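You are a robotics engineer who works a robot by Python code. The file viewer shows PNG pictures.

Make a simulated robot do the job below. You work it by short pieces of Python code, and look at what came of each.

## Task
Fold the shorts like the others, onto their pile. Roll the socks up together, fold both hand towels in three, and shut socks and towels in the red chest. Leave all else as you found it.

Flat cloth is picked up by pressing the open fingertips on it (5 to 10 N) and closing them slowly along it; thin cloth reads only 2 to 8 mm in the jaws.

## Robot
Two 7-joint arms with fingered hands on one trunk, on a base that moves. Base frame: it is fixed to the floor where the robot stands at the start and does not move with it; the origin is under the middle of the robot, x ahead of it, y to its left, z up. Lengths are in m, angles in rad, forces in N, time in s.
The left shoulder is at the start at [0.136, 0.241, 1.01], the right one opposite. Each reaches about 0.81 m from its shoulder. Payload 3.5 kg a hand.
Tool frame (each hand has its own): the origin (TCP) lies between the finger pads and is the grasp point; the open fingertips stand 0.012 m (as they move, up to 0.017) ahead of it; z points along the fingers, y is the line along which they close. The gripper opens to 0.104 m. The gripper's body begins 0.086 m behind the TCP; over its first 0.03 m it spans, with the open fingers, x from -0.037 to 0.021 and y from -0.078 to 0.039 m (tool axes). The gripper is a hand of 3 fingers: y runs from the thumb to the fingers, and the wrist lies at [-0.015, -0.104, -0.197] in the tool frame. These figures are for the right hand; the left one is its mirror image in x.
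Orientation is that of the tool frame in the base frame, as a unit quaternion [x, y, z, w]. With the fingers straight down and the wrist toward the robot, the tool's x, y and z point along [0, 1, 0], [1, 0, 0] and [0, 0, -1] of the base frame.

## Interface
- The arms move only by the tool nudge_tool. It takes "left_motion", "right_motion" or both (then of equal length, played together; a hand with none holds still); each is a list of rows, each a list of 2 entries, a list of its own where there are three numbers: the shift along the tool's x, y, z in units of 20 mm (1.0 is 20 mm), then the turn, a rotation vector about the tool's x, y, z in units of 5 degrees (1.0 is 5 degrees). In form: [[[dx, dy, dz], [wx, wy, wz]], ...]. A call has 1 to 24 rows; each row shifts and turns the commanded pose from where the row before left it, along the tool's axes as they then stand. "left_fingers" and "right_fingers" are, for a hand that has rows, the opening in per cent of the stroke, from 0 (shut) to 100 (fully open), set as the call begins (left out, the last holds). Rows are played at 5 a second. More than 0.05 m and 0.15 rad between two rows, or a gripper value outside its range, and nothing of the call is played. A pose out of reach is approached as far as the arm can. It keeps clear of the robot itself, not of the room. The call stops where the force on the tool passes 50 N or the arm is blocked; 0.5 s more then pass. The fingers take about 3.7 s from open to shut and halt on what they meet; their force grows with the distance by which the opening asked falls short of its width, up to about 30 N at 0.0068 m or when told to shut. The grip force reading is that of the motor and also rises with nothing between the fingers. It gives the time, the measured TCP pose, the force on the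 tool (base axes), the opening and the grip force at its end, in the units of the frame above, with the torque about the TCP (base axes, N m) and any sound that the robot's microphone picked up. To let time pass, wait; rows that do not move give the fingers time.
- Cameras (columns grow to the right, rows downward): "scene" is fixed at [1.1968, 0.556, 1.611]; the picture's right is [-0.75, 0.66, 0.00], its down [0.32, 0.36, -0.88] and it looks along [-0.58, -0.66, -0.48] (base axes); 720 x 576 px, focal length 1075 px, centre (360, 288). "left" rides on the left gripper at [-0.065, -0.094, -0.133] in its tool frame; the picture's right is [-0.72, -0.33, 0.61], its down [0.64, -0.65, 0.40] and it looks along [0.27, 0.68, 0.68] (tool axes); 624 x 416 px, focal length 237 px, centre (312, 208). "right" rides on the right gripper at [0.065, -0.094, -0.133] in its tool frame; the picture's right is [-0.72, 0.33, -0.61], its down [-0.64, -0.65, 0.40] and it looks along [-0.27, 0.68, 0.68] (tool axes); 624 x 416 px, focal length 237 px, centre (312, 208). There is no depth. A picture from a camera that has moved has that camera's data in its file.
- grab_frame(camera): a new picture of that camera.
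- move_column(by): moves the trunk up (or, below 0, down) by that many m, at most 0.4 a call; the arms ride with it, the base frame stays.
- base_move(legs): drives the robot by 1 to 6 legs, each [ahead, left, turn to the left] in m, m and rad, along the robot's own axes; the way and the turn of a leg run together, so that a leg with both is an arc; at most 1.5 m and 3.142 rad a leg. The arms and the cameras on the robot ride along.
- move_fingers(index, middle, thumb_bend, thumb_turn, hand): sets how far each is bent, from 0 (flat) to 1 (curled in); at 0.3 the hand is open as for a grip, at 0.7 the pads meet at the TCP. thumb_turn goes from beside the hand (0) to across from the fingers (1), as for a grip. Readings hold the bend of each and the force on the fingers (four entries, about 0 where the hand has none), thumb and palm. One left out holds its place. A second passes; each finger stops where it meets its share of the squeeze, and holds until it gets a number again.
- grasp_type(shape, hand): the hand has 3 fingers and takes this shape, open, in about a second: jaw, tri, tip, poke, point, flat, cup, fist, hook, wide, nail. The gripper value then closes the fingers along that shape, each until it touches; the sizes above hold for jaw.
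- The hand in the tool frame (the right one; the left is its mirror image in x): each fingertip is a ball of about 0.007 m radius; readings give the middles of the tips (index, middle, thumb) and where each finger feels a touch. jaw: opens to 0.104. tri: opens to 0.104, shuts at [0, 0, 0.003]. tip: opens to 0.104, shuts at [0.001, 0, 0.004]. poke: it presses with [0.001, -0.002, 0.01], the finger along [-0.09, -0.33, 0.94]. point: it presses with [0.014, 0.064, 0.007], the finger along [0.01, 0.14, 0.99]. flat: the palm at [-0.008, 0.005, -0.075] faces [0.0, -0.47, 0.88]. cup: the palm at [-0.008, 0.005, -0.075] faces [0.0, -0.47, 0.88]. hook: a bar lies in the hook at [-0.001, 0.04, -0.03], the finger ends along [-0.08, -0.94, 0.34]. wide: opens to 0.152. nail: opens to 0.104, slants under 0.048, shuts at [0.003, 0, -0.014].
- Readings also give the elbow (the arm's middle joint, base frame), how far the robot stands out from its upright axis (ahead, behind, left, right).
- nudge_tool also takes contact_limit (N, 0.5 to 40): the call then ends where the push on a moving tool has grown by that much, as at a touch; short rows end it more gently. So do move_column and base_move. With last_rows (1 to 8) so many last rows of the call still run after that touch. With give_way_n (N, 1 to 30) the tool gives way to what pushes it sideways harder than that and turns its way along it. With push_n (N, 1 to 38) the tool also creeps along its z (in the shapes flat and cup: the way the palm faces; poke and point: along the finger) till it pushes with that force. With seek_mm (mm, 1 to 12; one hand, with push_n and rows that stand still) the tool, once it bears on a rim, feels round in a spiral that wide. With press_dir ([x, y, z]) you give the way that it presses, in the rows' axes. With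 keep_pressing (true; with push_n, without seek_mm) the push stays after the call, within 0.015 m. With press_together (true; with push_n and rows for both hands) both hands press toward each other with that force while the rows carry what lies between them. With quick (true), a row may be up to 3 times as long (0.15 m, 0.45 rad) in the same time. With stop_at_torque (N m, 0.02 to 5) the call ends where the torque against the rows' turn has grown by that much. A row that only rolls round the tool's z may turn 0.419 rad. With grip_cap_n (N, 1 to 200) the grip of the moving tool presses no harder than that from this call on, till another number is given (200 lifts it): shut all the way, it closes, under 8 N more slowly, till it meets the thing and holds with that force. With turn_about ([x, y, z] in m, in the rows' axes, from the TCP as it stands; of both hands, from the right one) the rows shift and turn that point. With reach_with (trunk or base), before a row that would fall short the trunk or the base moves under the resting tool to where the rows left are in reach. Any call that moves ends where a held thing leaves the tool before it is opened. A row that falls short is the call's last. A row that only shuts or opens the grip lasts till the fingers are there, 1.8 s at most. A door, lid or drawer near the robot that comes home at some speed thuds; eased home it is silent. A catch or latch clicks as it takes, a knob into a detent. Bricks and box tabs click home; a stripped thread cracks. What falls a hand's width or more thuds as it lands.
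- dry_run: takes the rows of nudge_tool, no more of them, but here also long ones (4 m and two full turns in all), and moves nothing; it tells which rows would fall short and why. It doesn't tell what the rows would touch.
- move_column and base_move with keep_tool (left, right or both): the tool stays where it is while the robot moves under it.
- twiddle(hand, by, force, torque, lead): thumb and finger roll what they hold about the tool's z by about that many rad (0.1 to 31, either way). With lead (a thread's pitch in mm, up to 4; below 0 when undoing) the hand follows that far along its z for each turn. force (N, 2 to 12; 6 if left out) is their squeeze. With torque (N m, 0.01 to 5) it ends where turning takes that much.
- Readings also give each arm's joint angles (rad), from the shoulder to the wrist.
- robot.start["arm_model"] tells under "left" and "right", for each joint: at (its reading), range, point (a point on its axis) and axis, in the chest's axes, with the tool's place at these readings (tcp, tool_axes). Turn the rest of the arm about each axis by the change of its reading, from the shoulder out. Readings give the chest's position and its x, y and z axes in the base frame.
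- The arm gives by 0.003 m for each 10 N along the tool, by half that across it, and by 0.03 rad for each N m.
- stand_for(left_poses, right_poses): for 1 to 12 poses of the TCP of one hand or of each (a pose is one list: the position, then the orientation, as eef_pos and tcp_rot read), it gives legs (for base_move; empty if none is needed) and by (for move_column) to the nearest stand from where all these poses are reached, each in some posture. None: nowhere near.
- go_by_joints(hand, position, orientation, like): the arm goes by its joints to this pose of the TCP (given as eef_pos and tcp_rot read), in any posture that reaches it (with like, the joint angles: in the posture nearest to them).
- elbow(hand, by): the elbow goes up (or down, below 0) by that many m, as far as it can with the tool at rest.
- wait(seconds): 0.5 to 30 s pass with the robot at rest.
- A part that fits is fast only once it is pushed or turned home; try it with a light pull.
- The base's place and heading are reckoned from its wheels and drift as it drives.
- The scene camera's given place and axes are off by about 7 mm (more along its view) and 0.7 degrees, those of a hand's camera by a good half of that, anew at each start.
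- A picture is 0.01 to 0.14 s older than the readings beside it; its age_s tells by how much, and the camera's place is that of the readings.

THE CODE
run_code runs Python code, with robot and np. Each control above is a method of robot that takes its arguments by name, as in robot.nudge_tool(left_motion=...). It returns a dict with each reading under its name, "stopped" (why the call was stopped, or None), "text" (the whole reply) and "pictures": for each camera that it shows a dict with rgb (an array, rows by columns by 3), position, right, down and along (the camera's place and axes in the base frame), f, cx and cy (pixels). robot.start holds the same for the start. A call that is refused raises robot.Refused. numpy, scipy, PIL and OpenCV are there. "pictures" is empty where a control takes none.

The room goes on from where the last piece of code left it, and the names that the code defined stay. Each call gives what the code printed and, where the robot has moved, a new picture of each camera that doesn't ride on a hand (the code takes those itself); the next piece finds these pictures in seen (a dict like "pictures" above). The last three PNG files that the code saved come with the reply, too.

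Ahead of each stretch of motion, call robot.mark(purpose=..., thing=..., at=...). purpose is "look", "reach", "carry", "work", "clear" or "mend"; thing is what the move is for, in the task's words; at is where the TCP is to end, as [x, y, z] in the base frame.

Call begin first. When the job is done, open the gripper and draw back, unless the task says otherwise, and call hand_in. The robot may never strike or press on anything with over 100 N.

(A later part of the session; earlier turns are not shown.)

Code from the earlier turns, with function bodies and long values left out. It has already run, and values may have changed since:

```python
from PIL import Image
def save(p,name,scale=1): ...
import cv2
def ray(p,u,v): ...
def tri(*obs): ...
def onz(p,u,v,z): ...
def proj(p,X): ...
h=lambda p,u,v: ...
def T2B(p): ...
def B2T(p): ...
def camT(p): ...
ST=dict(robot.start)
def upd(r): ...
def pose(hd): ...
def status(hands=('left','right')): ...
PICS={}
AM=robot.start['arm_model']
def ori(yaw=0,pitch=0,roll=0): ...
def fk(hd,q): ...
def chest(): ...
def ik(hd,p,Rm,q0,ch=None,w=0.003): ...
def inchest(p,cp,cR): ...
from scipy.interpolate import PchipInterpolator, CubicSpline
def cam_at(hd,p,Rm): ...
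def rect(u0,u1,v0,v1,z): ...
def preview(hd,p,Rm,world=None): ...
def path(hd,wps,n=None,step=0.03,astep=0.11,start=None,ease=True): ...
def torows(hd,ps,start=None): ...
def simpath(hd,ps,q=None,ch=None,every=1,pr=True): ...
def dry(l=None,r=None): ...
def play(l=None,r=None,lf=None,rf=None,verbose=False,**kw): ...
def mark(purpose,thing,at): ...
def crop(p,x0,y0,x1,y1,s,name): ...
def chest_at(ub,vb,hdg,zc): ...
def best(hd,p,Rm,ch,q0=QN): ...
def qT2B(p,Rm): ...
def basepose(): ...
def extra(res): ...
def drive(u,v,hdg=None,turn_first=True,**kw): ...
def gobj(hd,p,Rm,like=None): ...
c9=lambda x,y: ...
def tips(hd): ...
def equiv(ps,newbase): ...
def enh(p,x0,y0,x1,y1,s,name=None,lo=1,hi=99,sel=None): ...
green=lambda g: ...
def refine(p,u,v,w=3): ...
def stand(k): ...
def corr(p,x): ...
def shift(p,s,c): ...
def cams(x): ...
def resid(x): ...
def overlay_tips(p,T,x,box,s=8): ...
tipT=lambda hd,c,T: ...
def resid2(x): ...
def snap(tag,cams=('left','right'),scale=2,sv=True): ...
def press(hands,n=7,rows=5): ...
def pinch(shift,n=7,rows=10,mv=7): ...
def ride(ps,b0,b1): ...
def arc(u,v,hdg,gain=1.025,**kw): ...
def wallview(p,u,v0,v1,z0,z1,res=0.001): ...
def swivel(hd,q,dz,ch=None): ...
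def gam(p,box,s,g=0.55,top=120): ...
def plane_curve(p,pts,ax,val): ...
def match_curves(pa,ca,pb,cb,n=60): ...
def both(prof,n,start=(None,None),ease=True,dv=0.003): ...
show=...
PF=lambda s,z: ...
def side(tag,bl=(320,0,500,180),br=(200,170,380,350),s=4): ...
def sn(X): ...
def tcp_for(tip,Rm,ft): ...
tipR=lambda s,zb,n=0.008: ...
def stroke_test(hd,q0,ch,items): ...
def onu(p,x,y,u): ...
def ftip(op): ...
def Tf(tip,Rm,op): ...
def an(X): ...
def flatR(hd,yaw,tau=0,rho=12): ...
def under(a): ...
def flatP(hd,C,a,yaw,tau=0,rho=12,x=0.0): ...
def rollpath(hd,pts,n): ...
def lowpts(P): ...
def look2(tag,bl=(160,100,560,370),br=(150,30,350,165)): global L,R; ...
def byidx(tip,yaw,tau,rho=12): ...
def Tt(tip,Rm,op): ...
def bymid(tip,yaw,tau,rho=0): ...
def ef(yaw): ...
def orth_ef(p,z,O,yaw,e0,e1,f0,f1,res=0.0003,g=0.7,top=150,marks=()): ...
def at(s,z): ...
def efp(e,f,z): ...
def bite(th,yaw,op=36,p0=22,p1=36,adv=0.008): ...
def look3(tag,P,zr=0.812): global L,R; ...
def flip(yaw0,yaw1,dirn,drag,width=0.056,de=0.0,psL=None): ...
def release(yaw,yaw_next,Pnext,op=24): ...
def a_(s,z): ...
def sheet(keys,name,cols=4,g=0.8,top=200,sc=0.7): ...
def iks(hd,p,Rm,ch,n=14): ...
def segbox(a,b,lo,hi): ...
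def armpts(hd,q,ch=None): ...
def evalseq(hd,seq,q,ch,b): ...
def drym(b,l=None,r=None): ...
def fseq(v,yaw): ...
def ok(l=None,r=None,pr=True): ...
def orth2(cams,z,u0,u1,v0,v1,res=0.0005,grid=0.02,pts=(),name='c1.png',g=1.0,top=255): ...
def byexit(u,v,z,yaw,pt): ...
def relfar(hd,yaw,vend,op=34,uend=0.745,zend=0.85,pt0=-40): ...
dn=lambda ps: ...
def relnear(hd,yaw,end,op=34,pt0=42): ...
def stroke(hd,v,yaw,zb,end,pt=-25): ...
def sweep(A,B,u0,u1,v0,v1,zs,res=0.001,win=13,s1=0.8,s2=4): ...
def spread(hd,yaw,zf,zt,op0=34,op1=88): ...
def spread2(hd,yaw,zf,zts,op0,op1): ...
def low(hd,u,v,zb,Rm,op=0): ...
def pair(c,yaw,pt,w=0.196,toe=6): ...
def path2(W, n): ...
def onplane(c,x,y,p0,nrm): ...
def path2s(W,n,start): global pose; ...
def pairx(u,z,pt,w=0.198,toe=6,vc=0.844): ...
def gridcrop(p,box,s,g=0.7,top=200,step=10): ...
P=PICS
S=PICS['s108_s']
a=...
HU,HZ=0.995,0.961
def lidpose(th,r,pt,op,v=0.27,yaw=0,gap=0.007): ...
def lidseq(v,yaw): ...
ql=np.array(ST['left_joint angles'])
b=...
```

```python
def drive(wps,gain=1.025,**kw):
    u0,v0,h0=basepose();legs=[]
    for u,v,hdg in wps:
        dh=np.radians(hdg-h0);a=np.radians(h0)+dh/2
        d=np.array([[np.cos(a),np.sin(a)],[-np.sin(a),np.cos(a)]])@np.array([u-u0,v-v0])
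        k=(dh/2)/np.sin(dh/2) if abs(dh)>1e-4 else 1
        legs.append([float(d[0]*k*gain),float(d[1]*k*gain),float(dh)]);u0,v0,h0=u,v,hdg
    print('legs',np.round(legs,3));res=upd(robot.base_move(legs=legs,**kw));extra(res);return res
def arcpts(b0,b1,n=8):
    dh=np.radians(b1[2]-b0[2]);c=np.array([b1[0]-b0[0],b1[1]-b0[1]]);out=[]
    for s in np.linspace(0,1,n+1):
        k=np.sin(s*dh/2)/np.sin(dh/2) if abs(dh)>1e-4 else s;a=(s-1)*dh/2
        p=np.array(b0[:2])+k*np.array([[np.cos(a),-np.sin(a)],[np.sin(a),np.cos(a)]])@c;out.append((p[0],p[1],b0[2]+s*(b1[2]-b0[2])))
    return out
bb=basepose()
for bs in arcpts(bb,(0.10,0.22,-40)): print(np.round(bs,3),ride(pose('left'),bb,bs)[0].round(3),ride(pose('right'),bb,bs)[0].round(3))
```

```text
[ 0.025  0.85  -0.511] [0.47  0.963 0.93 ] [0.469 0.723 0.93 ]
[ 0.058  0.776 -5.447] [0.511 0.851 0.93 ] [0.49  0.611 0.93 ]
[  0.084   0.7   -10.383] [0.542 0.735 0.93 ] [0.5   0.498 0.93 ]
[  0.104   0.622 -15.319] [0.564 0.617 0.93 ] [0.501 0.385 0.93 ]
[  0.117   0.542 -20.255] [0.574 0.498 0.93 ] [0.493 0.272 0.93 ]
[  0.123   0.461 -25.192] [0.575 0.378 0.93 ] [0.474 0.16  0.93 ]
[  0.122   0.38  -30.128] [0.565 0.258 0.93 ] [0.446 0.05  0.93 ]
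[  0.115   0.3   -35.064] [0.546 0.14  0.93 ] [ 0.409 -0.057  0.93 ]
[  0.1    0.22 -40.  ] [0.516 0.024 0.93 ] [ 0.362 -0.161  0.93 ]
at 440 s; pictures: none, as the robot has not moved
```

```python
mark('reach','red chest lid',[0.56,0.27,0.97])
res=upd(robot.move_column(by=0.10));extra(res);status()
drive([(0.093,0.22,-40)]);status()
L,R,S=snap('s117',('left','right','scene'),sv=False);show(L,R,'c1.png',0.8,220)
```

```text
t 441.8 stopped None
left p [0.4706 0.9636 1.0284] y [ 0.99 -0.14  0.05] z [ 0.05 -0.01 -1.  ] F [-0.3 -0.3  0.1] gap 0.035 gf 0.1 elb [0.21 1.16 1.06] q [ 0.46  0.3  -0.58  2.17  0.15 -1.72  0.57]
right p [0.4703 0.7223 1.0292] y [0.99 0.14 0.05] z [ 0.05  0.   -1.  ] F [0.1 0.3 0.1] gap 0.0371 gf 0.1 elb [0.2  0.52 1.06] q [ 0.46  0.34 -0.57  2.18  0.19 -1.7   0.56]
base [0.0248 0.8504] -0.009 chest [0.0473 0.85   1.3192] out [0.51, 0.24, 0.38, 0.4] travel [-0.414, 0.341]
legs [[ 0.295 -0.594 -0.689]]
t 445.6 stopped None
left p [0.5247 0.0268 1.0295] y [ 0.69 -0.72  0.05] z [ 0.04 -0.04 -1.  ] F [-0.5 -0.2  0.5] gap 0.035 gf 0.1 elb [0.44 0.35 1.06] q [ 0.46  0.3  -0.58  2.17  0.16 -1.72  0.58]
right p [ 0.376  -0.1626  1.0302] y [ 0.86 -0.5   0.05] z [ 0.04 -0.03 -1.  ] F [0.1 0.4 0. ] gap 0.0371 gf 0.0 elb [ 0.04 -0.16  1.06] q [ 0.47  0.34 -0.58  2.18  0.19 -1.7   0.57]
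base [0.1055 0.2092] -0.674 chest [0.1213 0.1987 1.3193] out [0.51, 0.24, 0.38, 0.39] travel [-0.413, 0.341]
at 446 s; pictures: scene, c1.png
```

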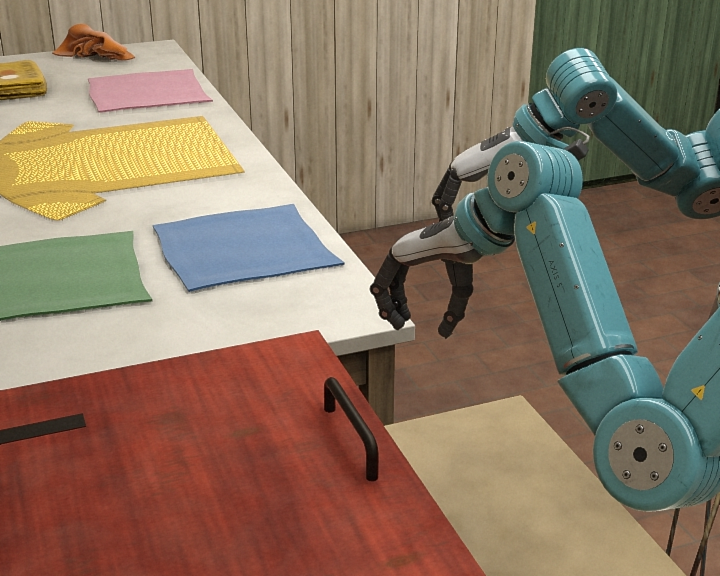

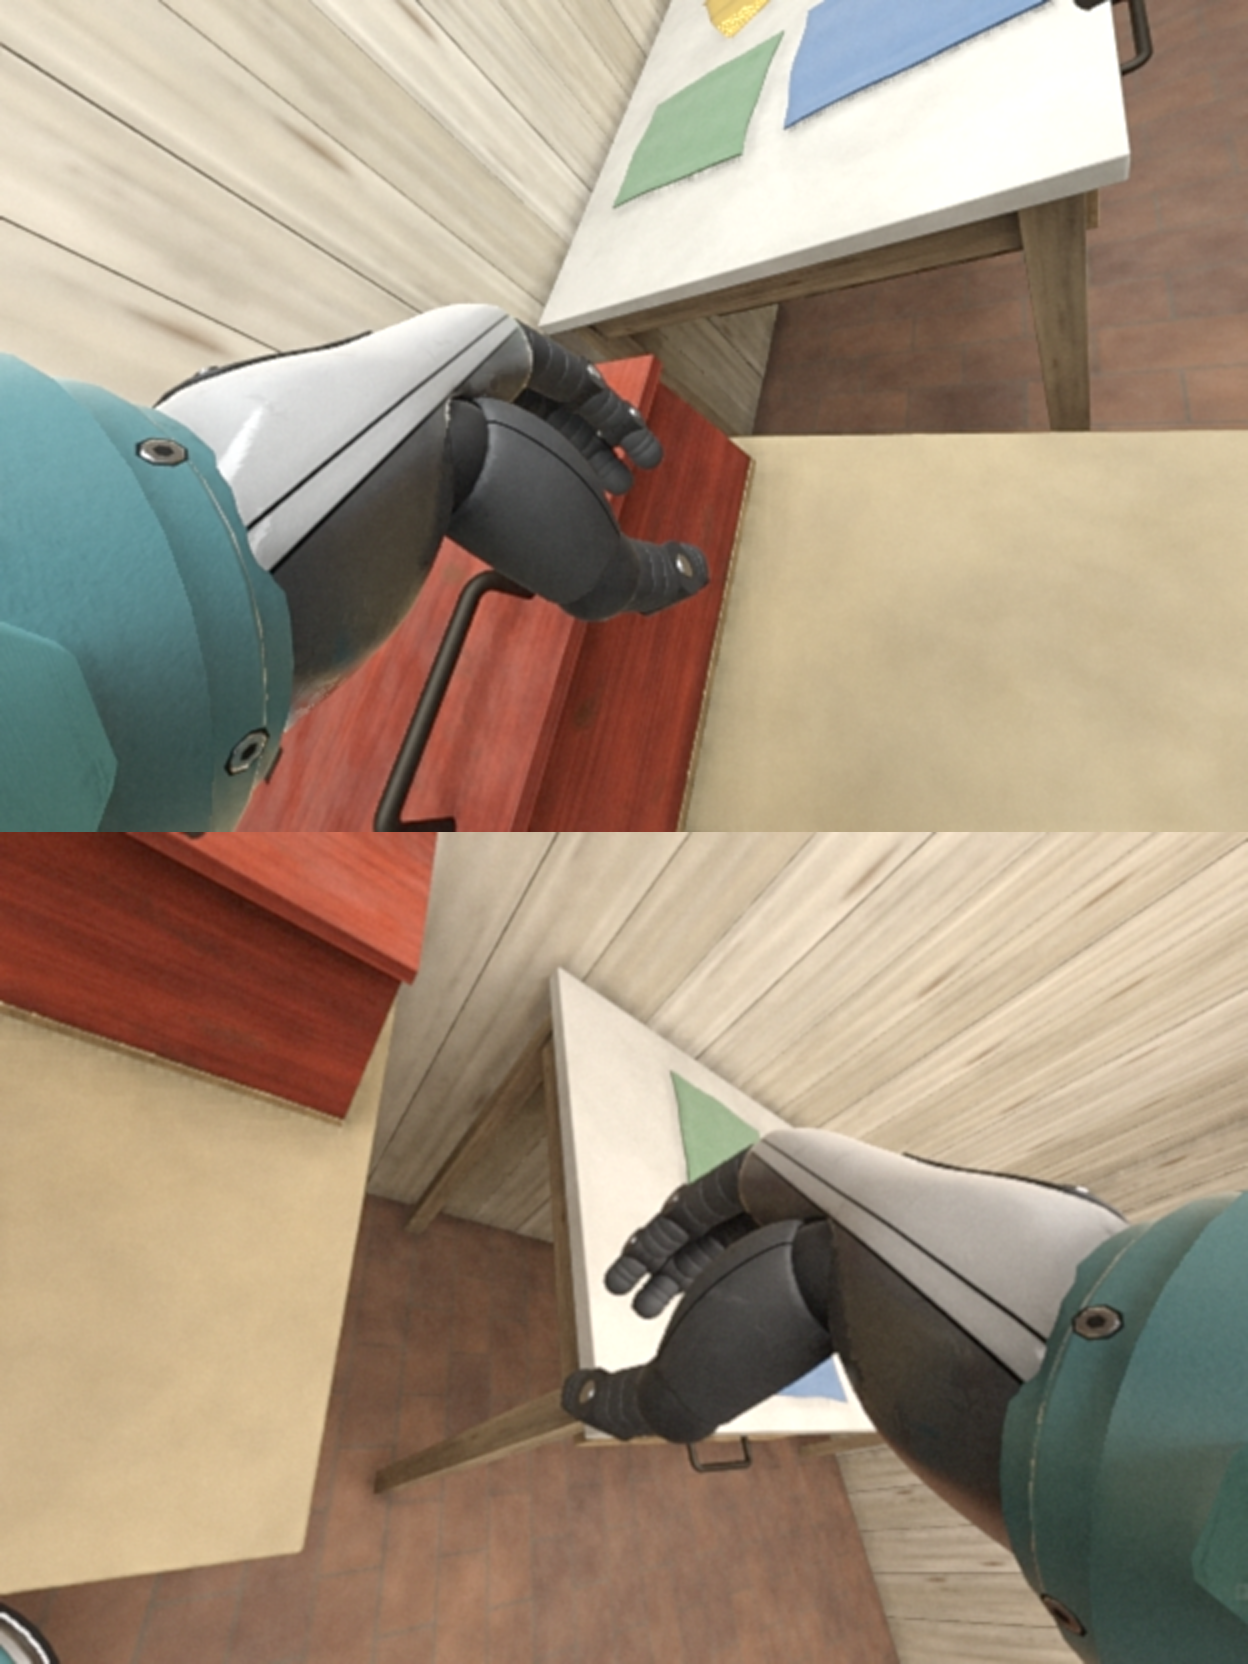

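```python
print(tri(h(L,653,354),h(R,417,139)),tri(h(L,751,458),h(R,345,287)))
print(onz(L,653/2,354/2,0.973),onz(L,499/2,831/2,0.973),onz(L,518/2,831/2,0.961),onz(L,679/2,831/2,0.803),onz(L,751/2,458/2,0.803))
print(onz(R,417/2,139/2,0.973),onz(R,150/2,1/2,0.973),onz(R,0,169/2,0.803),onz(R,345/2,287/2,0.803))
print('table corner',onz(R,302/2,(1551-832)/2,0.8),onz(R,0,(1592-832)/2,0.8))
Image.fromarray(np.hstack([gridcrop(L,(170,270,370,416),5,0.6,200,20),gridcrop(R,(60,0,220,146),5,0.6,200,20)])).save('c1.png')
```

```text
(array([ 0.6075, -0.0843,  0.9747]), [0.0006, 0.0006]) (array([ 0.622 , -0.0805,  0.8106]), [0.0015, 0.0015])
[ 0.6085 -0.0849  0.973 ] [0.6112 0.1754 0.973 ] [0.6113 0.1766 0.961 ] [0.6191 0.1958 0.803 ] [ 0.6252 -0.0823  0.803 ]
[ 0.6113 -0.085   0.973 ] [0.6016 0.0297 0.973 ] [0.6265 0.1045 0.803 ] [ 0.6304 -0.082   0.803 ]
table corner [ 0.317  -0.1107  0.8   ] [ 0.3156 -0.0014  0.8   ]
at 446 s; pictures: c1.png
```

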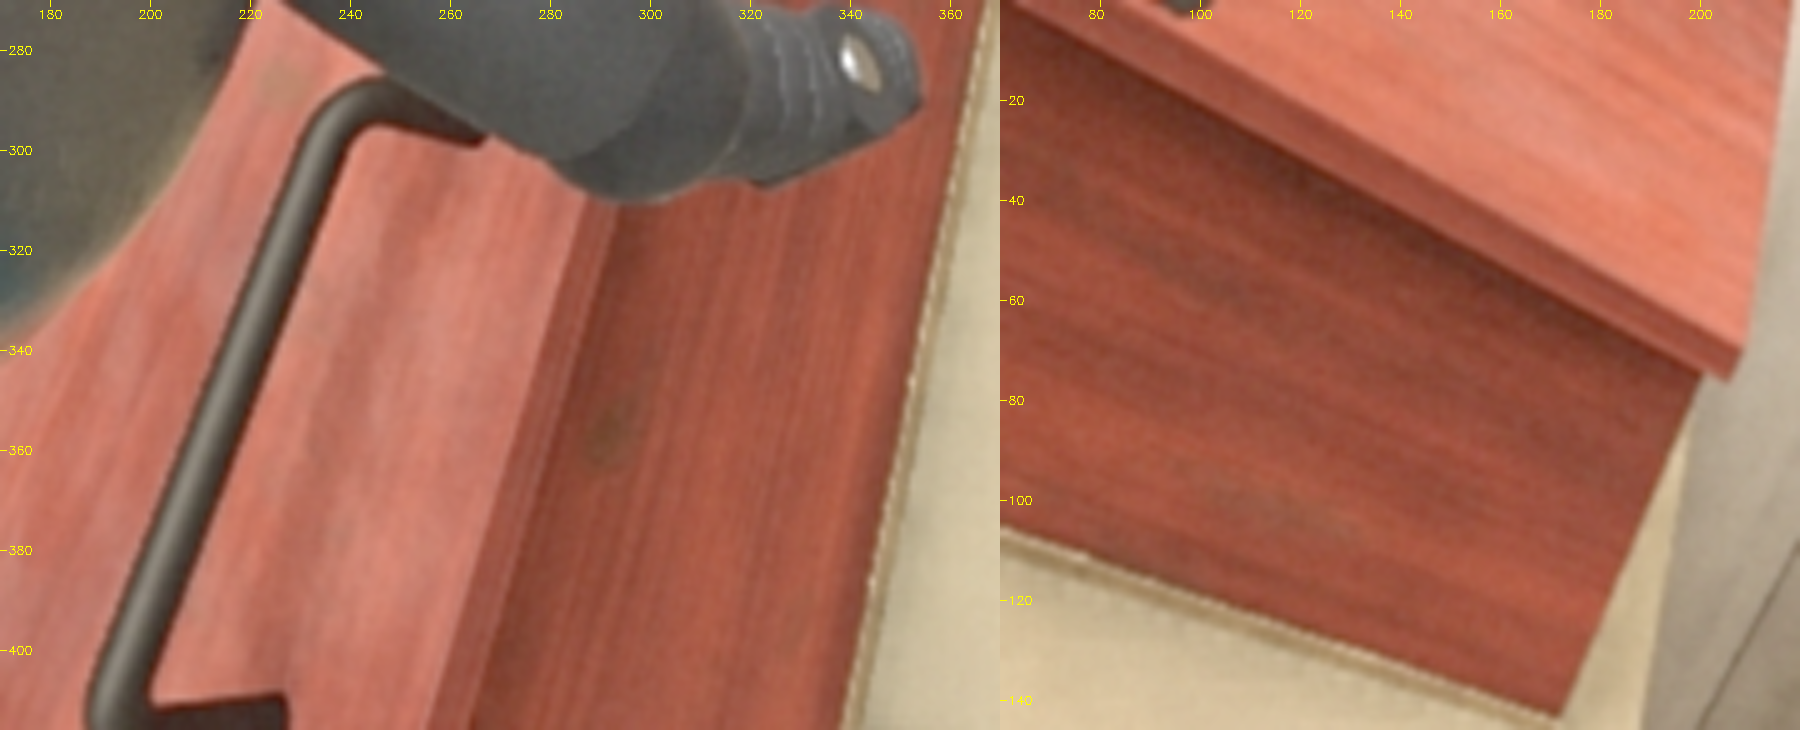

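```python
print('lid top edge',onz(L,256.5,415.5,0.974),onz(L,287,309,0.974),onz(R,73.5,0.3,0.974),onz(R,208.5,69.5,0.974))
print('lid low edge',onplane(L,263.5,415.5,[0.606,0,0],np.array([1.,0,0])),onplane(L,294,311,[0.606,0,0],np.array([1.,0,0])),onplane(R,205.5,76.3,[0.607,0,0],np.array([1.,0,0])))
print('wall foot',onz(L,338,415.5,0.808),onz(L,368,270.5,0.808),onz(R,60,105,0.808),onz(R,172,143.5,0.808))
print('handle',onplane(L,193,400,[0.645,0,0],np.array([1.,0,0])),onplane(L,236,297,[0.645,0,0],np.array([1.,0,0])))
HU,HZ=0.987,0.962
op=45;VL=0.265
pre=lidpose(-2.5,0.43,78,op,VL)
p0,R0=pose('left')
pl=path('left',[(np.array([0.53,0.15,1.01]),ori(-24,40)),pre],n=18)
simpath('left',pl,every=3)
ok(pl,None)
ok([pl[8],pre]+[lidpose(*a,VL) for a in [(-2,0.376,80,45),(5,0.375,80,45),(15,0.345,72,45),(35,0.34,55,40),(60,0.337,42,30),(80,0.337,35,22),(95,0.337,32,20),(100,0.337,38,20),(105,0.337,45,20)]],None)
```

```text
lid top edge [0.6013 0.1705 0.974 ] [0.6046 0.0783 0.974 ] [0.5992 0.03   0.974 ] [ 0.6097 -0.0848  0.974 ]
lid low edge [0.606  0.1741 0.9605] [0.606  0.0787 0.9617] [ 0.607  -0.0844  0.9656]
wall foot [0.6184 0.195  0.808 ] [ 0.6196 -0.0063  0.808 ] [0.6232 0.0514 0.808 ] [ 0.6256 -0.0809  0.808 ]
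handle [0.645  0.1759 1.0151] [0.645  0.0827 1.0119]
0 [0.525 0.032 1.029] [ 0.44  0.32 -0.59  2.2   0.12 -1.7   0.59] 0.0 [0.44 0.36 1.06]
3 [0.526 0.073 1.025] [ 0.22  0.44 -0.63  2.39 -0.18 -1.56  0.72] 0.0 [0.41 0.42 1.05]
6 [0.528 0.121 1.016] [-0.07  0.55 -0.68  2.45 -0.66 -1.32  1.  ] 0.0 [0.37 0.49 1.05]
9 [0.532 0.168 1.005] [-0.28  0.6  -0.72  2.34 -1.2  -1.24  1.39] 0.0 [0.33 0.54 1.07]
12 [0.542 0.213 0.991] [-0.33  0.59 -0.75  2.1  -1.6  -1.38  1.71] 0.0 [0.32 0.54 1.07]
15 [0.557 0.253 0.973] [-0.29  0.53 -0.74  1.8  -1.82 -1.59  1.96] 0.0 [0.32 0.53 1.06]
17 [0.561 0.265 0.967] [-0.26  0.51 -0.73  1.69 -1.86 -1.66  2.02] 0.0 [0.32 0.52 1.05]
every row is in reach
left hand would fall short: row 11 (row 11: the arm is stretched; short by 0.009 m and 0.035 rad; no clear posture reaches the last pose from here; it does with the base 0.1 m ahead and 0.0 to the left; with reach_with the robot looks for a place from which the rows are in reach)
at 446 s; pictures: scene
```

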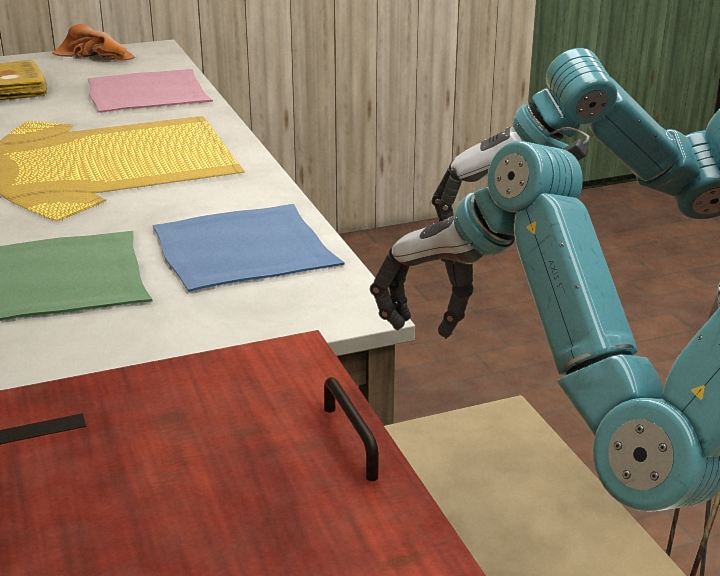

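```python
pre=lidpose(-1.5,0.415,80,op,VL)
pl=path('left',[(np.array([0.53,0.15,1.01]),ori(-24,40)),pre],n=18)
mark('reach','red chest lid',pre[0]);play(l=pl,lf=op);status(['left']);print(tips('left'))
L,R,S=snap('s118',('left','right','scene'),sv=False)
Image.fromarray(gam(L,(0,0,624,416),2,0.7,200)).save('c1.png')
```

```text
>> left joints allow a turn about the tool's z of: [3.491, -1.396]
t 449.7 stopped None
left p [0.5742 0.2637 0.9751] y [ 0.18 -0.    0.98] z [ 0.98  0.   -0.18] F [-4.3  2.1 -0.8] gap 0.0456 gf 0.0 elb [0.31 0.51 1.05] q [-0.28  0.48 -0.64  1.69 -1.91 -1.6   2.05]
base [0.1055 0.2088] -0.675 chest [0.1208 0.1973 1.3194] out [0.51, 0.24, 0.44, 0.4] travel [-0.413, 0.341]
[[0.5836 0.2576 1.0041]
 [0.5821 0.2744 1.0041]
 [0.5717 0.2645 0.9447]]
at 450 s; pictures: scene, c1.png
```

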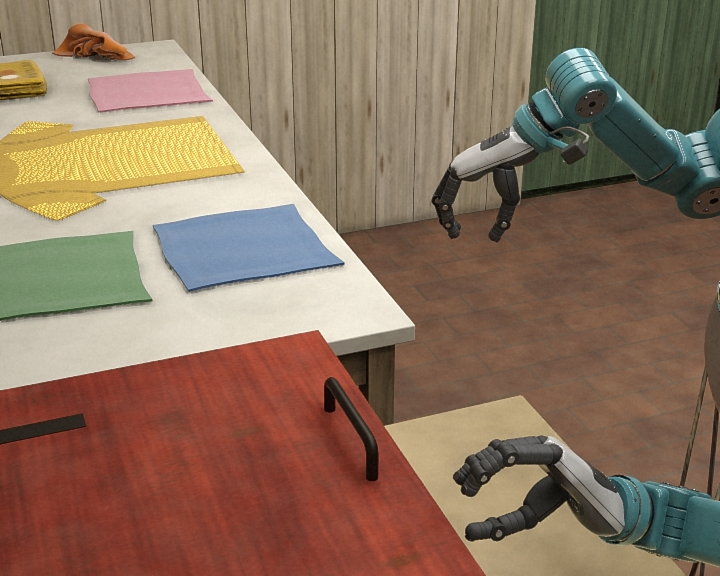

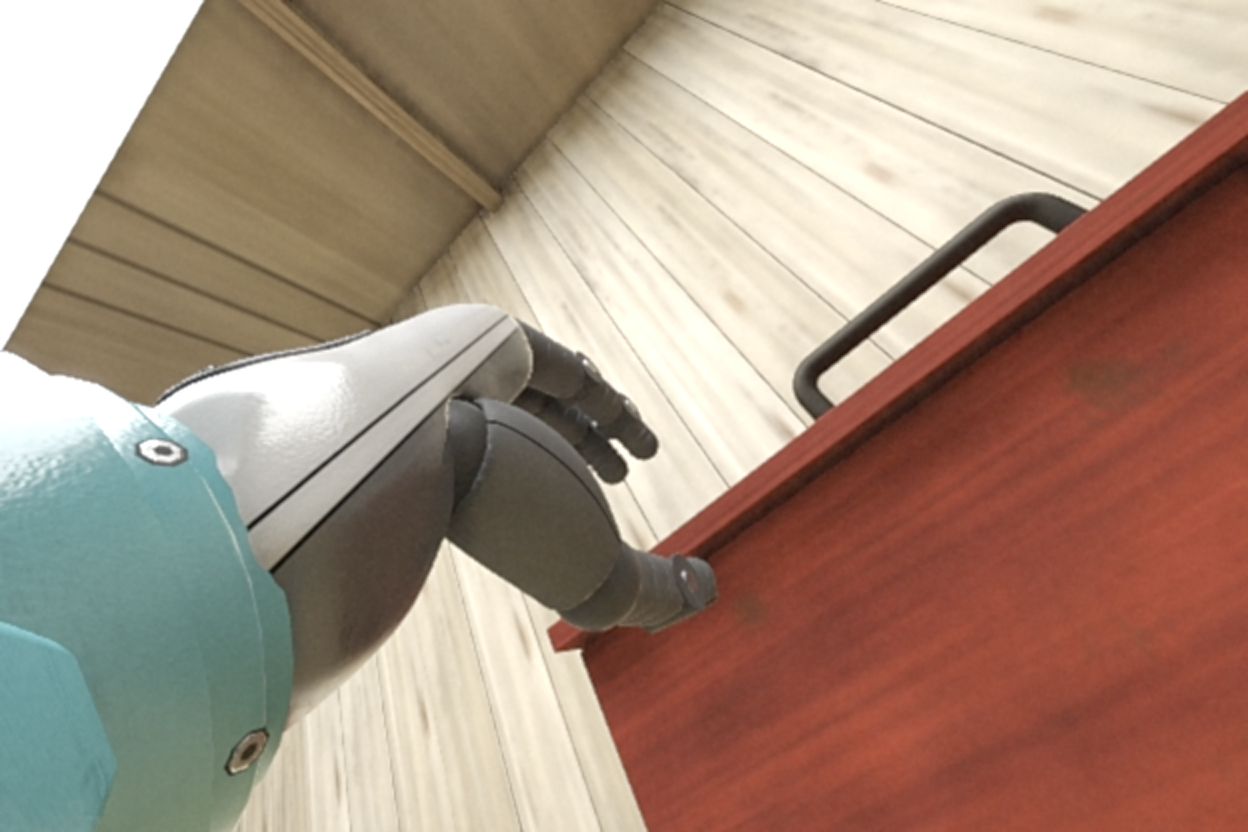

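```python
def lineplane(c,a,b):
    o,d1=ray(c,*a);_,d2=ray(c,*b);n=np.cross(d1,d2);return n/np.linalg.norm(n),o
def edge_at(v,*planes):
    A=np.array([[n[0],n[2]] for n,o in planes]);b=np.array([n@o-n[1]*v for n,o in planes]);return np.linalg.lstsq(A,b,rcond=None)[0]
pA=lineplane(PICS['s117_l'],(256.5,415.5),(287,309));pB=lineplane(L,(548/2,629/2),(1247/2,91/2))
print('lid top front edge',edge_at(0.12,pA,pB),edge_at(0.265,pA,pB))
p0,R0=pose('left')
ps=[(p0+[0.008*k,0,0.0005*k],R0) for k in range(1,5)]+[(p0+[0.032+0.002*k,0,0.002],R0) for k in range(1,6)]
mark('reach','red chest lid',ps[-1][0]);play(l=ps,contact_limit=3);status(['left']);print(tips('left'),ST['left_touch'],ST['left_finger forces'])
L,R,S=snap('s119',('left','right','scene'),sv=False)
Image.fromarray(gam(L,(250,180,450,380),4,0.7,200)).save('c1.png')
```

```text
lid top front edge [0.6043 0.9728] [0.5993 0.9726]
>> left joints allow a turn about the tool's z of: [3.491, -1.571] | stopped in row 7 (left hand): the force on the tool changed by as much as was asked; the commanded pose now lies on the row's line, as far along as the tool got
STOPPED stopped in row 7 (left hand): the force on the tool changed by as much as was asked; the commanded pose now lies on the row's line, as far along as the tool got
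t 452.0 stopped stopped in row 7 (left hand): the force on the tool changed by as much as was asked; the commanded pose now lies on the row's line, as far along as the tool got
left p [0.6088 0.2638 0.9773] y [ 0.18 -0.    0.98] z [ 0.98  0.   -0.18] F [-5.7  2.4 -1.3] gap 0.0459 gf 0.0 elb [0.33 0.51 1.05] q [-0.23  0.51 -0.6   1.66 -1.85 -1.54  2.07]
base [0.1056 0.2088] -0.675 chest [0.1207 0.1972 1.3194] out [0.51, 0.24, 0.45, 0.4] travel [-0.414, 0.341]
[[0.6181 0.2577 1.0063]
 [0.6167 0.2745 1.0063]
 [0.6063 0.2646 0.9469]] [None, [0.0107, 0.0357, -0.0013], None] [0.0, 0.1, 0.0, 0.0, 0.3, 0.1]
at 452 s; pictures: scene, c1.png
```

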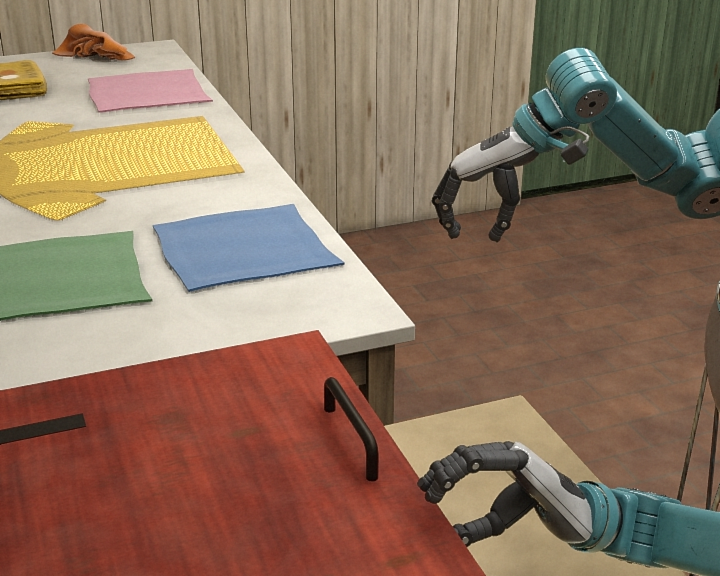

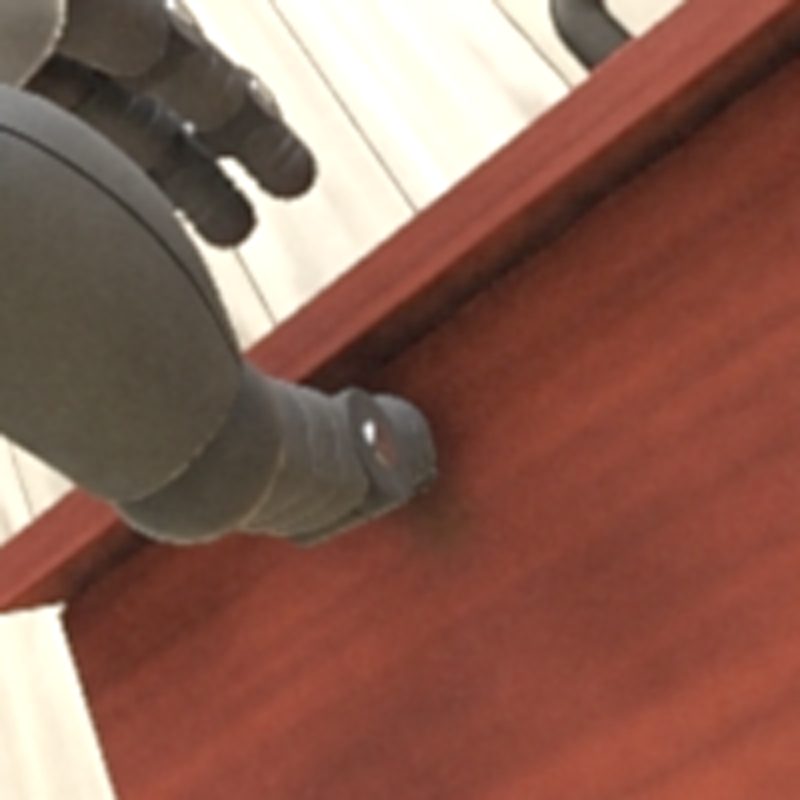

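```python
F0=B2T(ST['left_ft_force'])
p0,R0=pose('left')
ps=[(p0+[-0.0003,0,0.006*k],R0) for k in range(1,7)]
mark('work','red chest lid',ps[-1][0]);play(l=ps,contact_limit=25);status(['left']);print(tips('left'),ST['left_touch'],ST['left_finger forces'],B2T(ST['left_ft_force'])-F0)
L,R,S=snap('s120',('left','right','scene'),sv=False)
Image.fromarray(gam(L,(0,0,624,416),2,0.7,200)).save('c1.png')
```

```text
>> left joints allow a turn about the tool's z of: [3.316, -1.745]
t 454.0 stopped None
left p [0.6082 0.2648 1.0121] y [ 0.18 -0.    0.98] z [ 0.98  0.   -0.18] F [-5.4  1.9 -5.8] gap 0.0462 gf 0.0 elb [0.33 0.53 1.06] q [-0.27  0.56 -0.58  1.83 -1.83 -1.51  1.97]
base [0.1055 0.2088] -0.675 chest [0.1211 0.1972 1.3193] out [0.51, 0.24, 0.46, 0.4] travel [-0.414, 0.341]
[[0.6175 0.2587 1.0411]
 [0.6161 0.2755 1.0411]
 [0.6058 0.2655 0.9816]] [None, None, [-0.0001, -0.0259, 0.0031]] [0.0, 0.0, 0.0, 0.1, 5.1, 0.0] [ 0.3897 -0.4981 -4.5   ]
at 454 s; pictures: scene, c1.png
```

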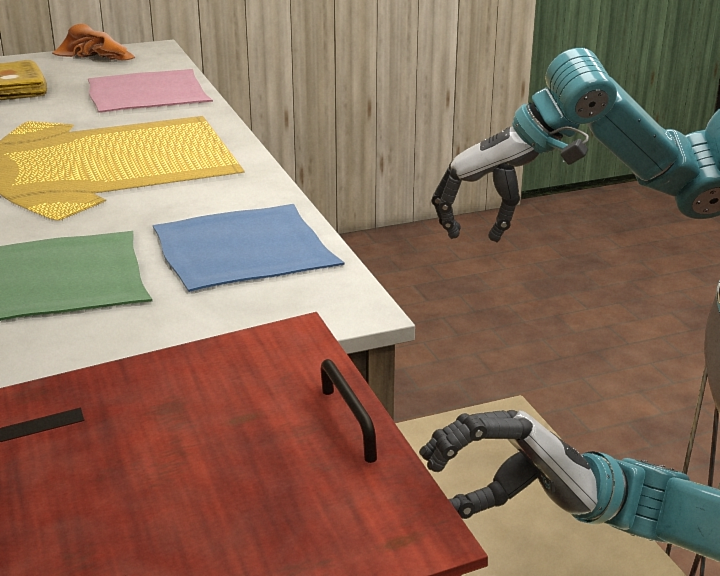

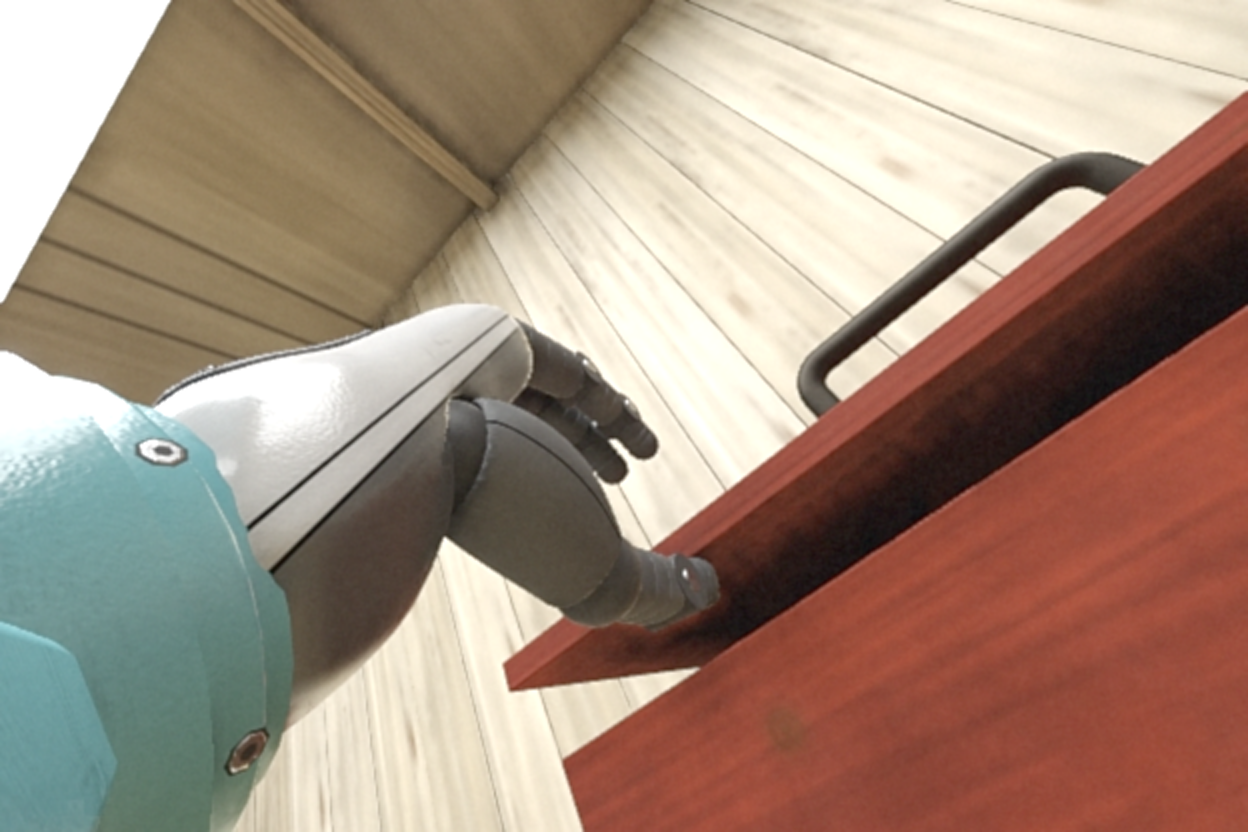

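```python
HU,HZ=0.981,0.961
def lidpath(keys,n,op):
    K=np.array(keys,float)
    w=np.minimum(1,np.minimum(np.arange(1,n+1),np.arange(n,0,-1))/max(1.,n/6.+0.5));t=K[0,0]+np.cumsum(w)/w.sum()*(K[-1,0]-K[0,0])
    o=np.argsort(K[:,0]);f=PchipInterpolator(K[o,0],K[o,1:])
    return [lidpose(th,*f(th),(op(i) if callable(op) else op),VL) for i,th in enumerate(t)]
pl=lidpath([(4.2,0.376,80),(8,0.368,79),(17,0.345,72),(35,0.337,56),(60,0.335,42),(76,0.335,36)],24,45)
simpath('left',pl,every=4)
if ok(pl,None):
    mark('work','red chest lid',pl[-1][0]);play(l=pl);status(['left']);print(tips('left'),ST['left_touch'],ST['left_finger forces'])
    L,R,S=snap('s121',('left','right','scene'),sv=False);show(L,R,'c1.png',0.7,200)
```

```text
0 [0.61  0.265 1.017] [-0.27  0.56 -0.57  1.84 -1.82 -1.51  1.96] 0.0 [0.33 0.53 1.06]
4 [0.651 0.265 1.077] [-0.27  0.67 -0.44  2.13 -1.54 -1.37  1.72] 0.0 [0.36 0.55 1.08]
8 [0.696 0.265 1.15 ] [-0.13  0.8  -0.24  2.4  -0.92 -1.37  1.31] 0.0 [0.41 0.55 1.1 ]
12 [0.75  0.265 1.213] [ 0.18  0.89 -0.09  2.38 -0.35 -1.48  1.05] 0.0 [0.47 0.52 1.13]
16 [0.816 0.265 1.263] [ 0.55  0.92 -0.1   2.13 -0.02 -1.49  0.86] 0.0 [0.52 0.49 1.17]
20 [0.89  0.265 1.297] [ 0.89  0.86 -0.19  1.75  0.11 -1.4   0.67] 0.0 [0.56 0.45 1.2 ]
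23 [0.916 0.265 1.305] [ 1.    0.83 -0.23  1.59  0.13 -1.35  0.61] 0.0 [0.57 0.43 1.22]
every row is in reach
>> left joints allow a turn about the tool's z of: [1.92, -1.745]
t 459.1 stopped None
left p [0.9147 0.2647 1.3062] y [ 0.81 -0.    0.59] z [ 0.59  0.   -0.81] F [-6.1  1.3 -0.6] gap 0.0462 gf 0.1 elb [0.57 0.43 1.22] q [ 0.99  0.82 -0.2   1.6   0.11 -1.35  0.59]
base [0.1055 0.2088] -0.675 chest [0.1204 0.1973 1.3198] out [0.64, 0.24, 0.59, 0.4] travel [-0.414, 0.341]
[[0.9414 0.2586 1.3208]
 [0.9404 0.2754 1.3218]
 [0.8921 0.2646 1.2864]] [None, None, [-0.0003, -0.0244, 0.0054]] [0.0, 0.1, 0.0, 0.0, 2.1, 0.0]
at 459 s; pictures: scene, c1.png
```

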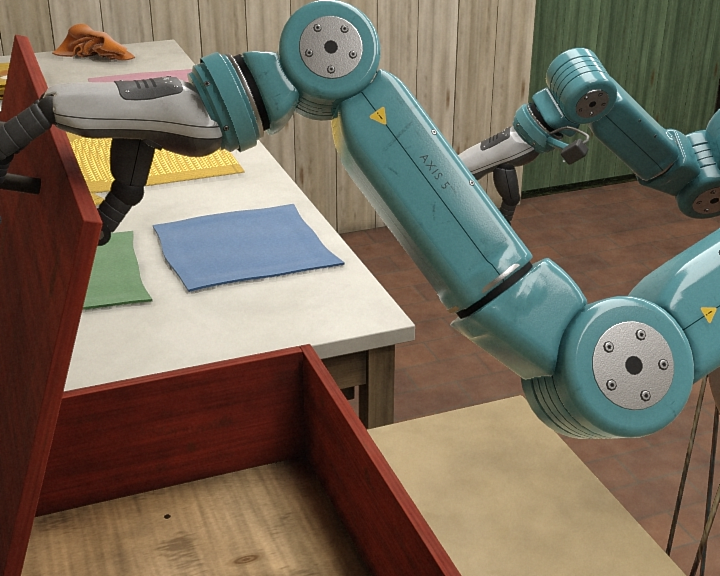

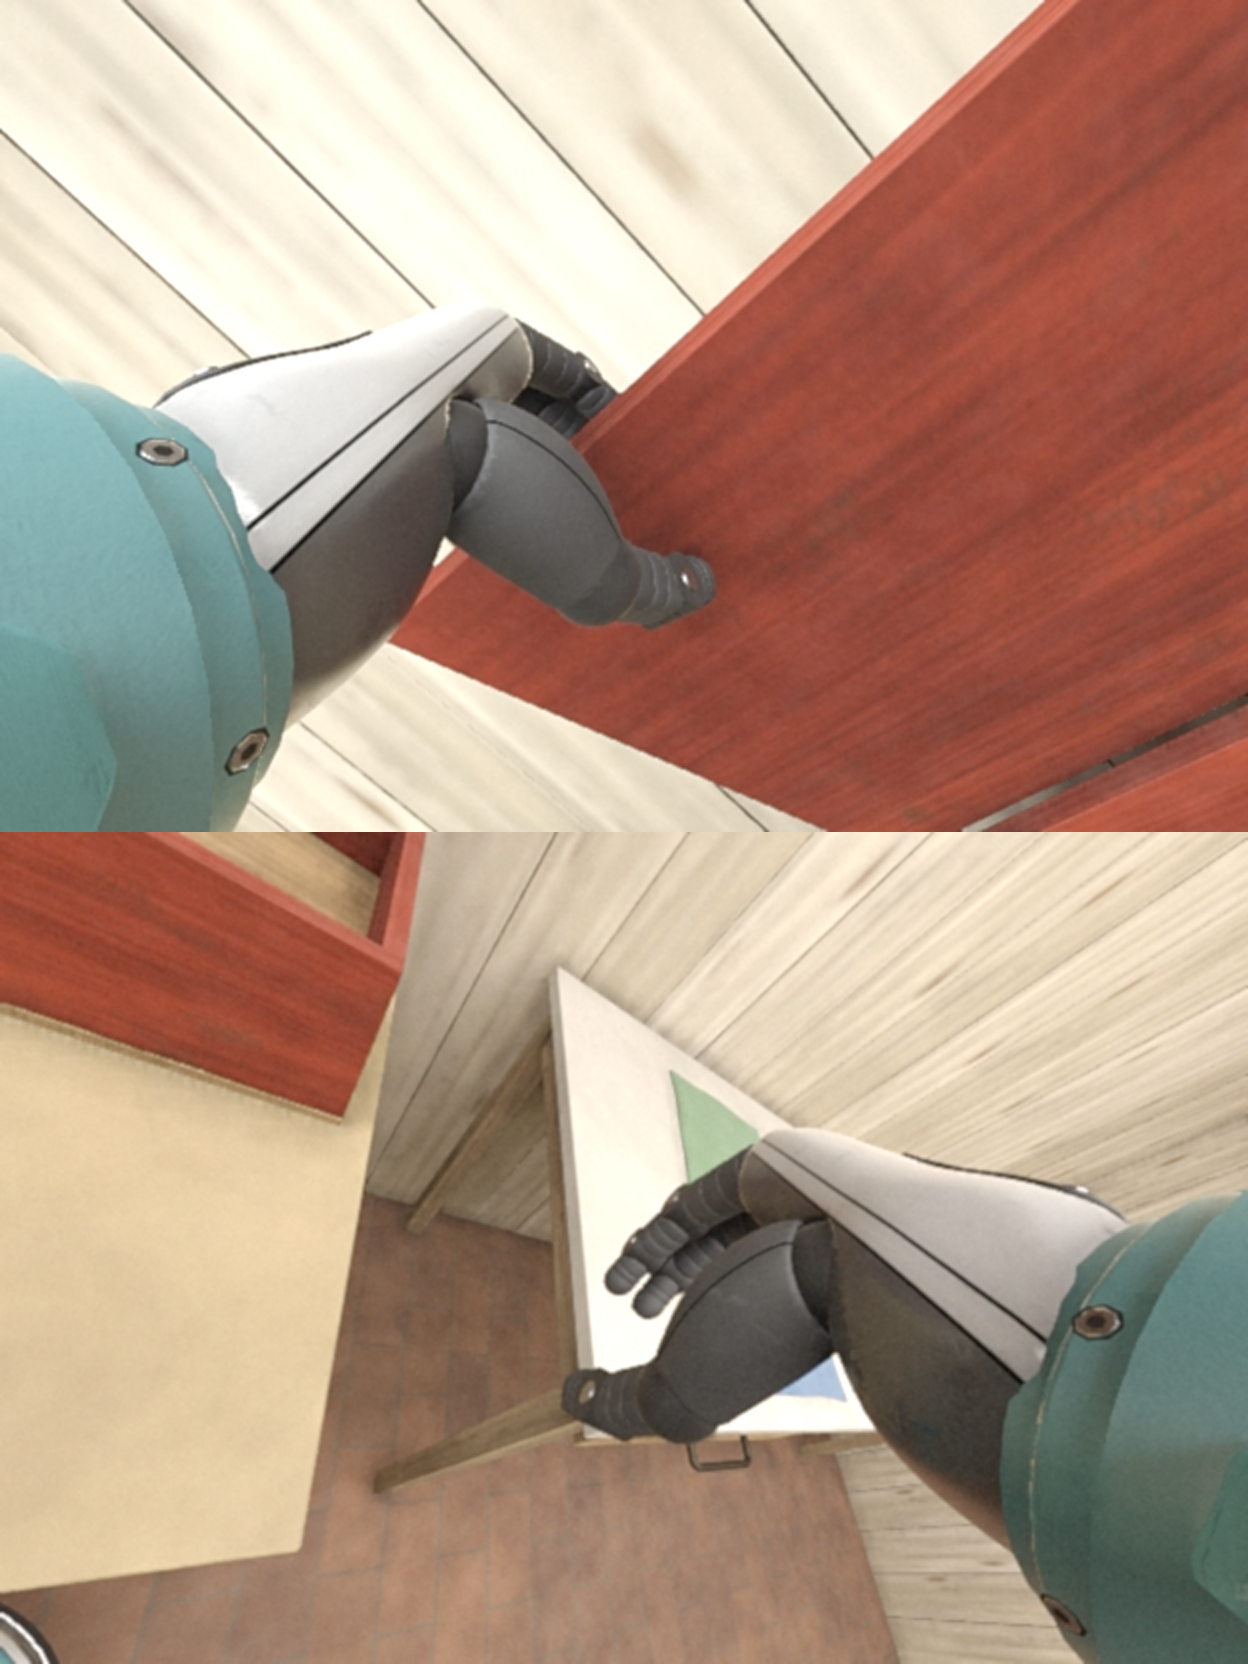

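```python
pl=lidpath([(76,0.335,36),(88,0.335,34)],6,lambda i:max(28,45-5.4*(i+0.7)))
play(l=pl,lf=28);status(['left']);print(tips('left'),ST['left_touch'],ST['left_finger forces'])
L,R,S=snap('s122',('left','right','scene'),sv=False)
Image.fromarray(gam(L,(0,0,624,416),2,0.7,200)).save('c1.png')
```

```text
>> left joints allow a turn about the tool's z of: [1.047, -1.047]
t 460.8 stopped None
left p [0.9787 0.2651 1.3106] y [0.84 0.   0.55] z [ 0.55 -0.   -0.84] F [-5.2  1.3  0.4] gap 0.0262 gf 5.2 elb [0.58 0.39 1.26] q [ 1.23  0.73 -0.27  1.17  0.12 -1.17  0.47]
base [0.1055 0.2088] -0.675 chest [0.1204 0.1972 1.3198] out [0.68, 0.24, 0.62, 0.4] travel [-0.414, 0.341]
[[0.9897 0.2591 1.3156]
 [0.9921 0.276  1.3171]
 [0.9623 0.2651 1.2978]] [[-0.0093, 0.025, -0.0474], None, [0.0003, -0.0151, 0.004]] [5.4, 0.1, 0.1, 0.0, 7.4, 0.1]
at 461 s; pictures: scene, c1.png
```

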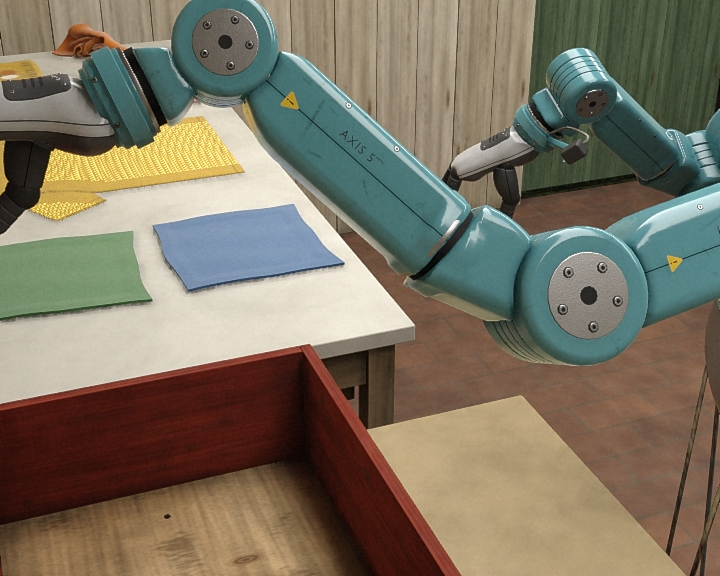

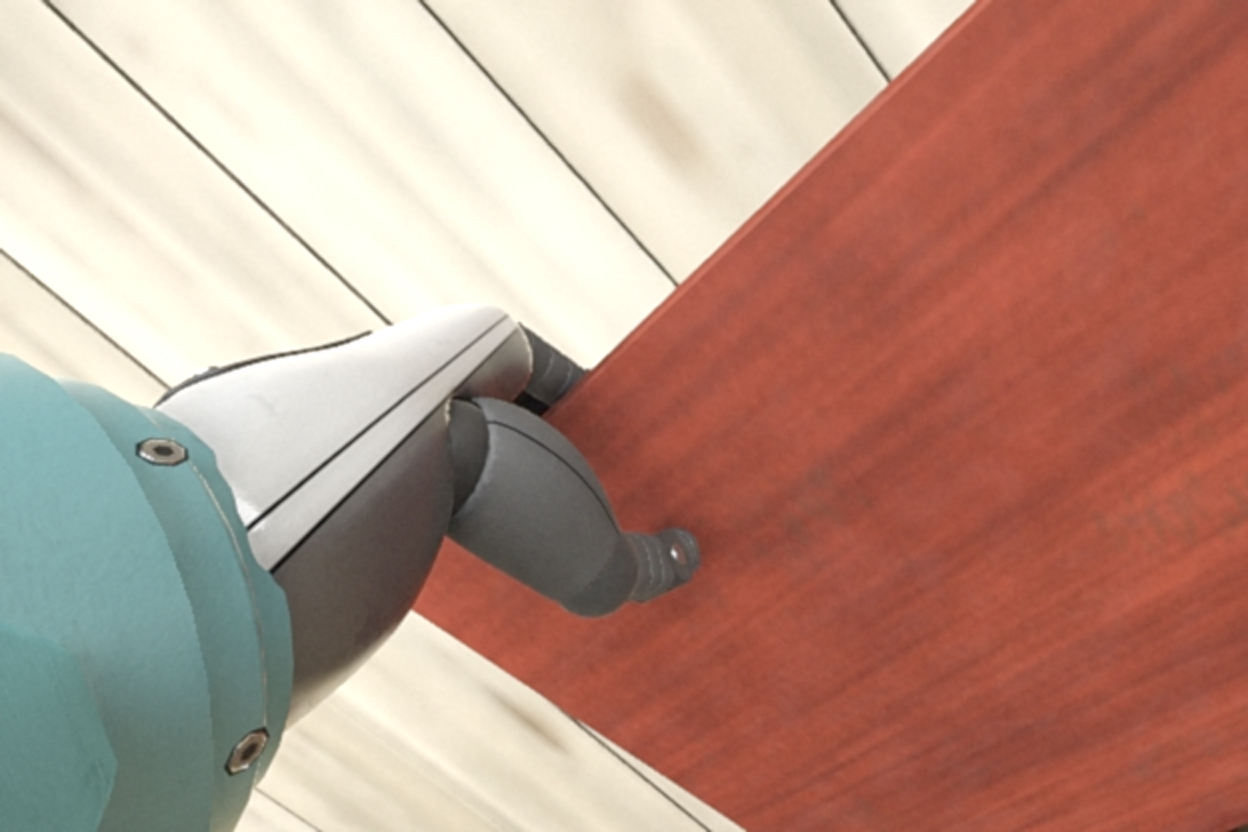

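```python
pl=[lidpose(88+k,0.3365+0.0004*k,34,max(28,min(36,28+5.4*k)),VL) for k in range(1,10)]
if ok(pl,None):
    play(l=pl,lf=36,contact_limit=4);status(['left']);print(tips('left'),ST['left_touch'],ST['left_finger forces'])
    L,R,S=snap('s123',('left','right','scene'),sv=False)
    Image.fromarray(gam(L,(0,0,624,416),2,0.7,200)).save('c1.png')
```

```text
every row is in reach
>> left joints allow a turn about the tool's z of: [0.349, -0.349]
t 463.4 stopped None
left p [1.0361 0.2647 1.3166] y [0.83 0.   0.56] z [ 0.56 -0.   -0.83] F [-3.6  1.4  0.4] gap 0.0364 gf 0.1 elb [0.59 0.35 1.32] q [ 1.51  0.62 -0.33  0.63  0.06 -0.85  0.37]
base [0.1055 0.2088] -0.675 chest [0.1206 0.1972 1.3198] out [0.72, 0.24, 0.66, 0.4] travel [-0.414, 0.341]
[[1.0517 0.2587 1.3249]
 [1.0539 0.276  1.3262]
 [1.0167 0.2647 1.301 ]] [[-0.0084, 0.028, -0.0378], None, [0.0, -0.0192, 0.0067]] [1.0, 0.1, 0.0, 0.0, 1.2, 0.0]
at 463 s; pictures: scene, c1.png
```

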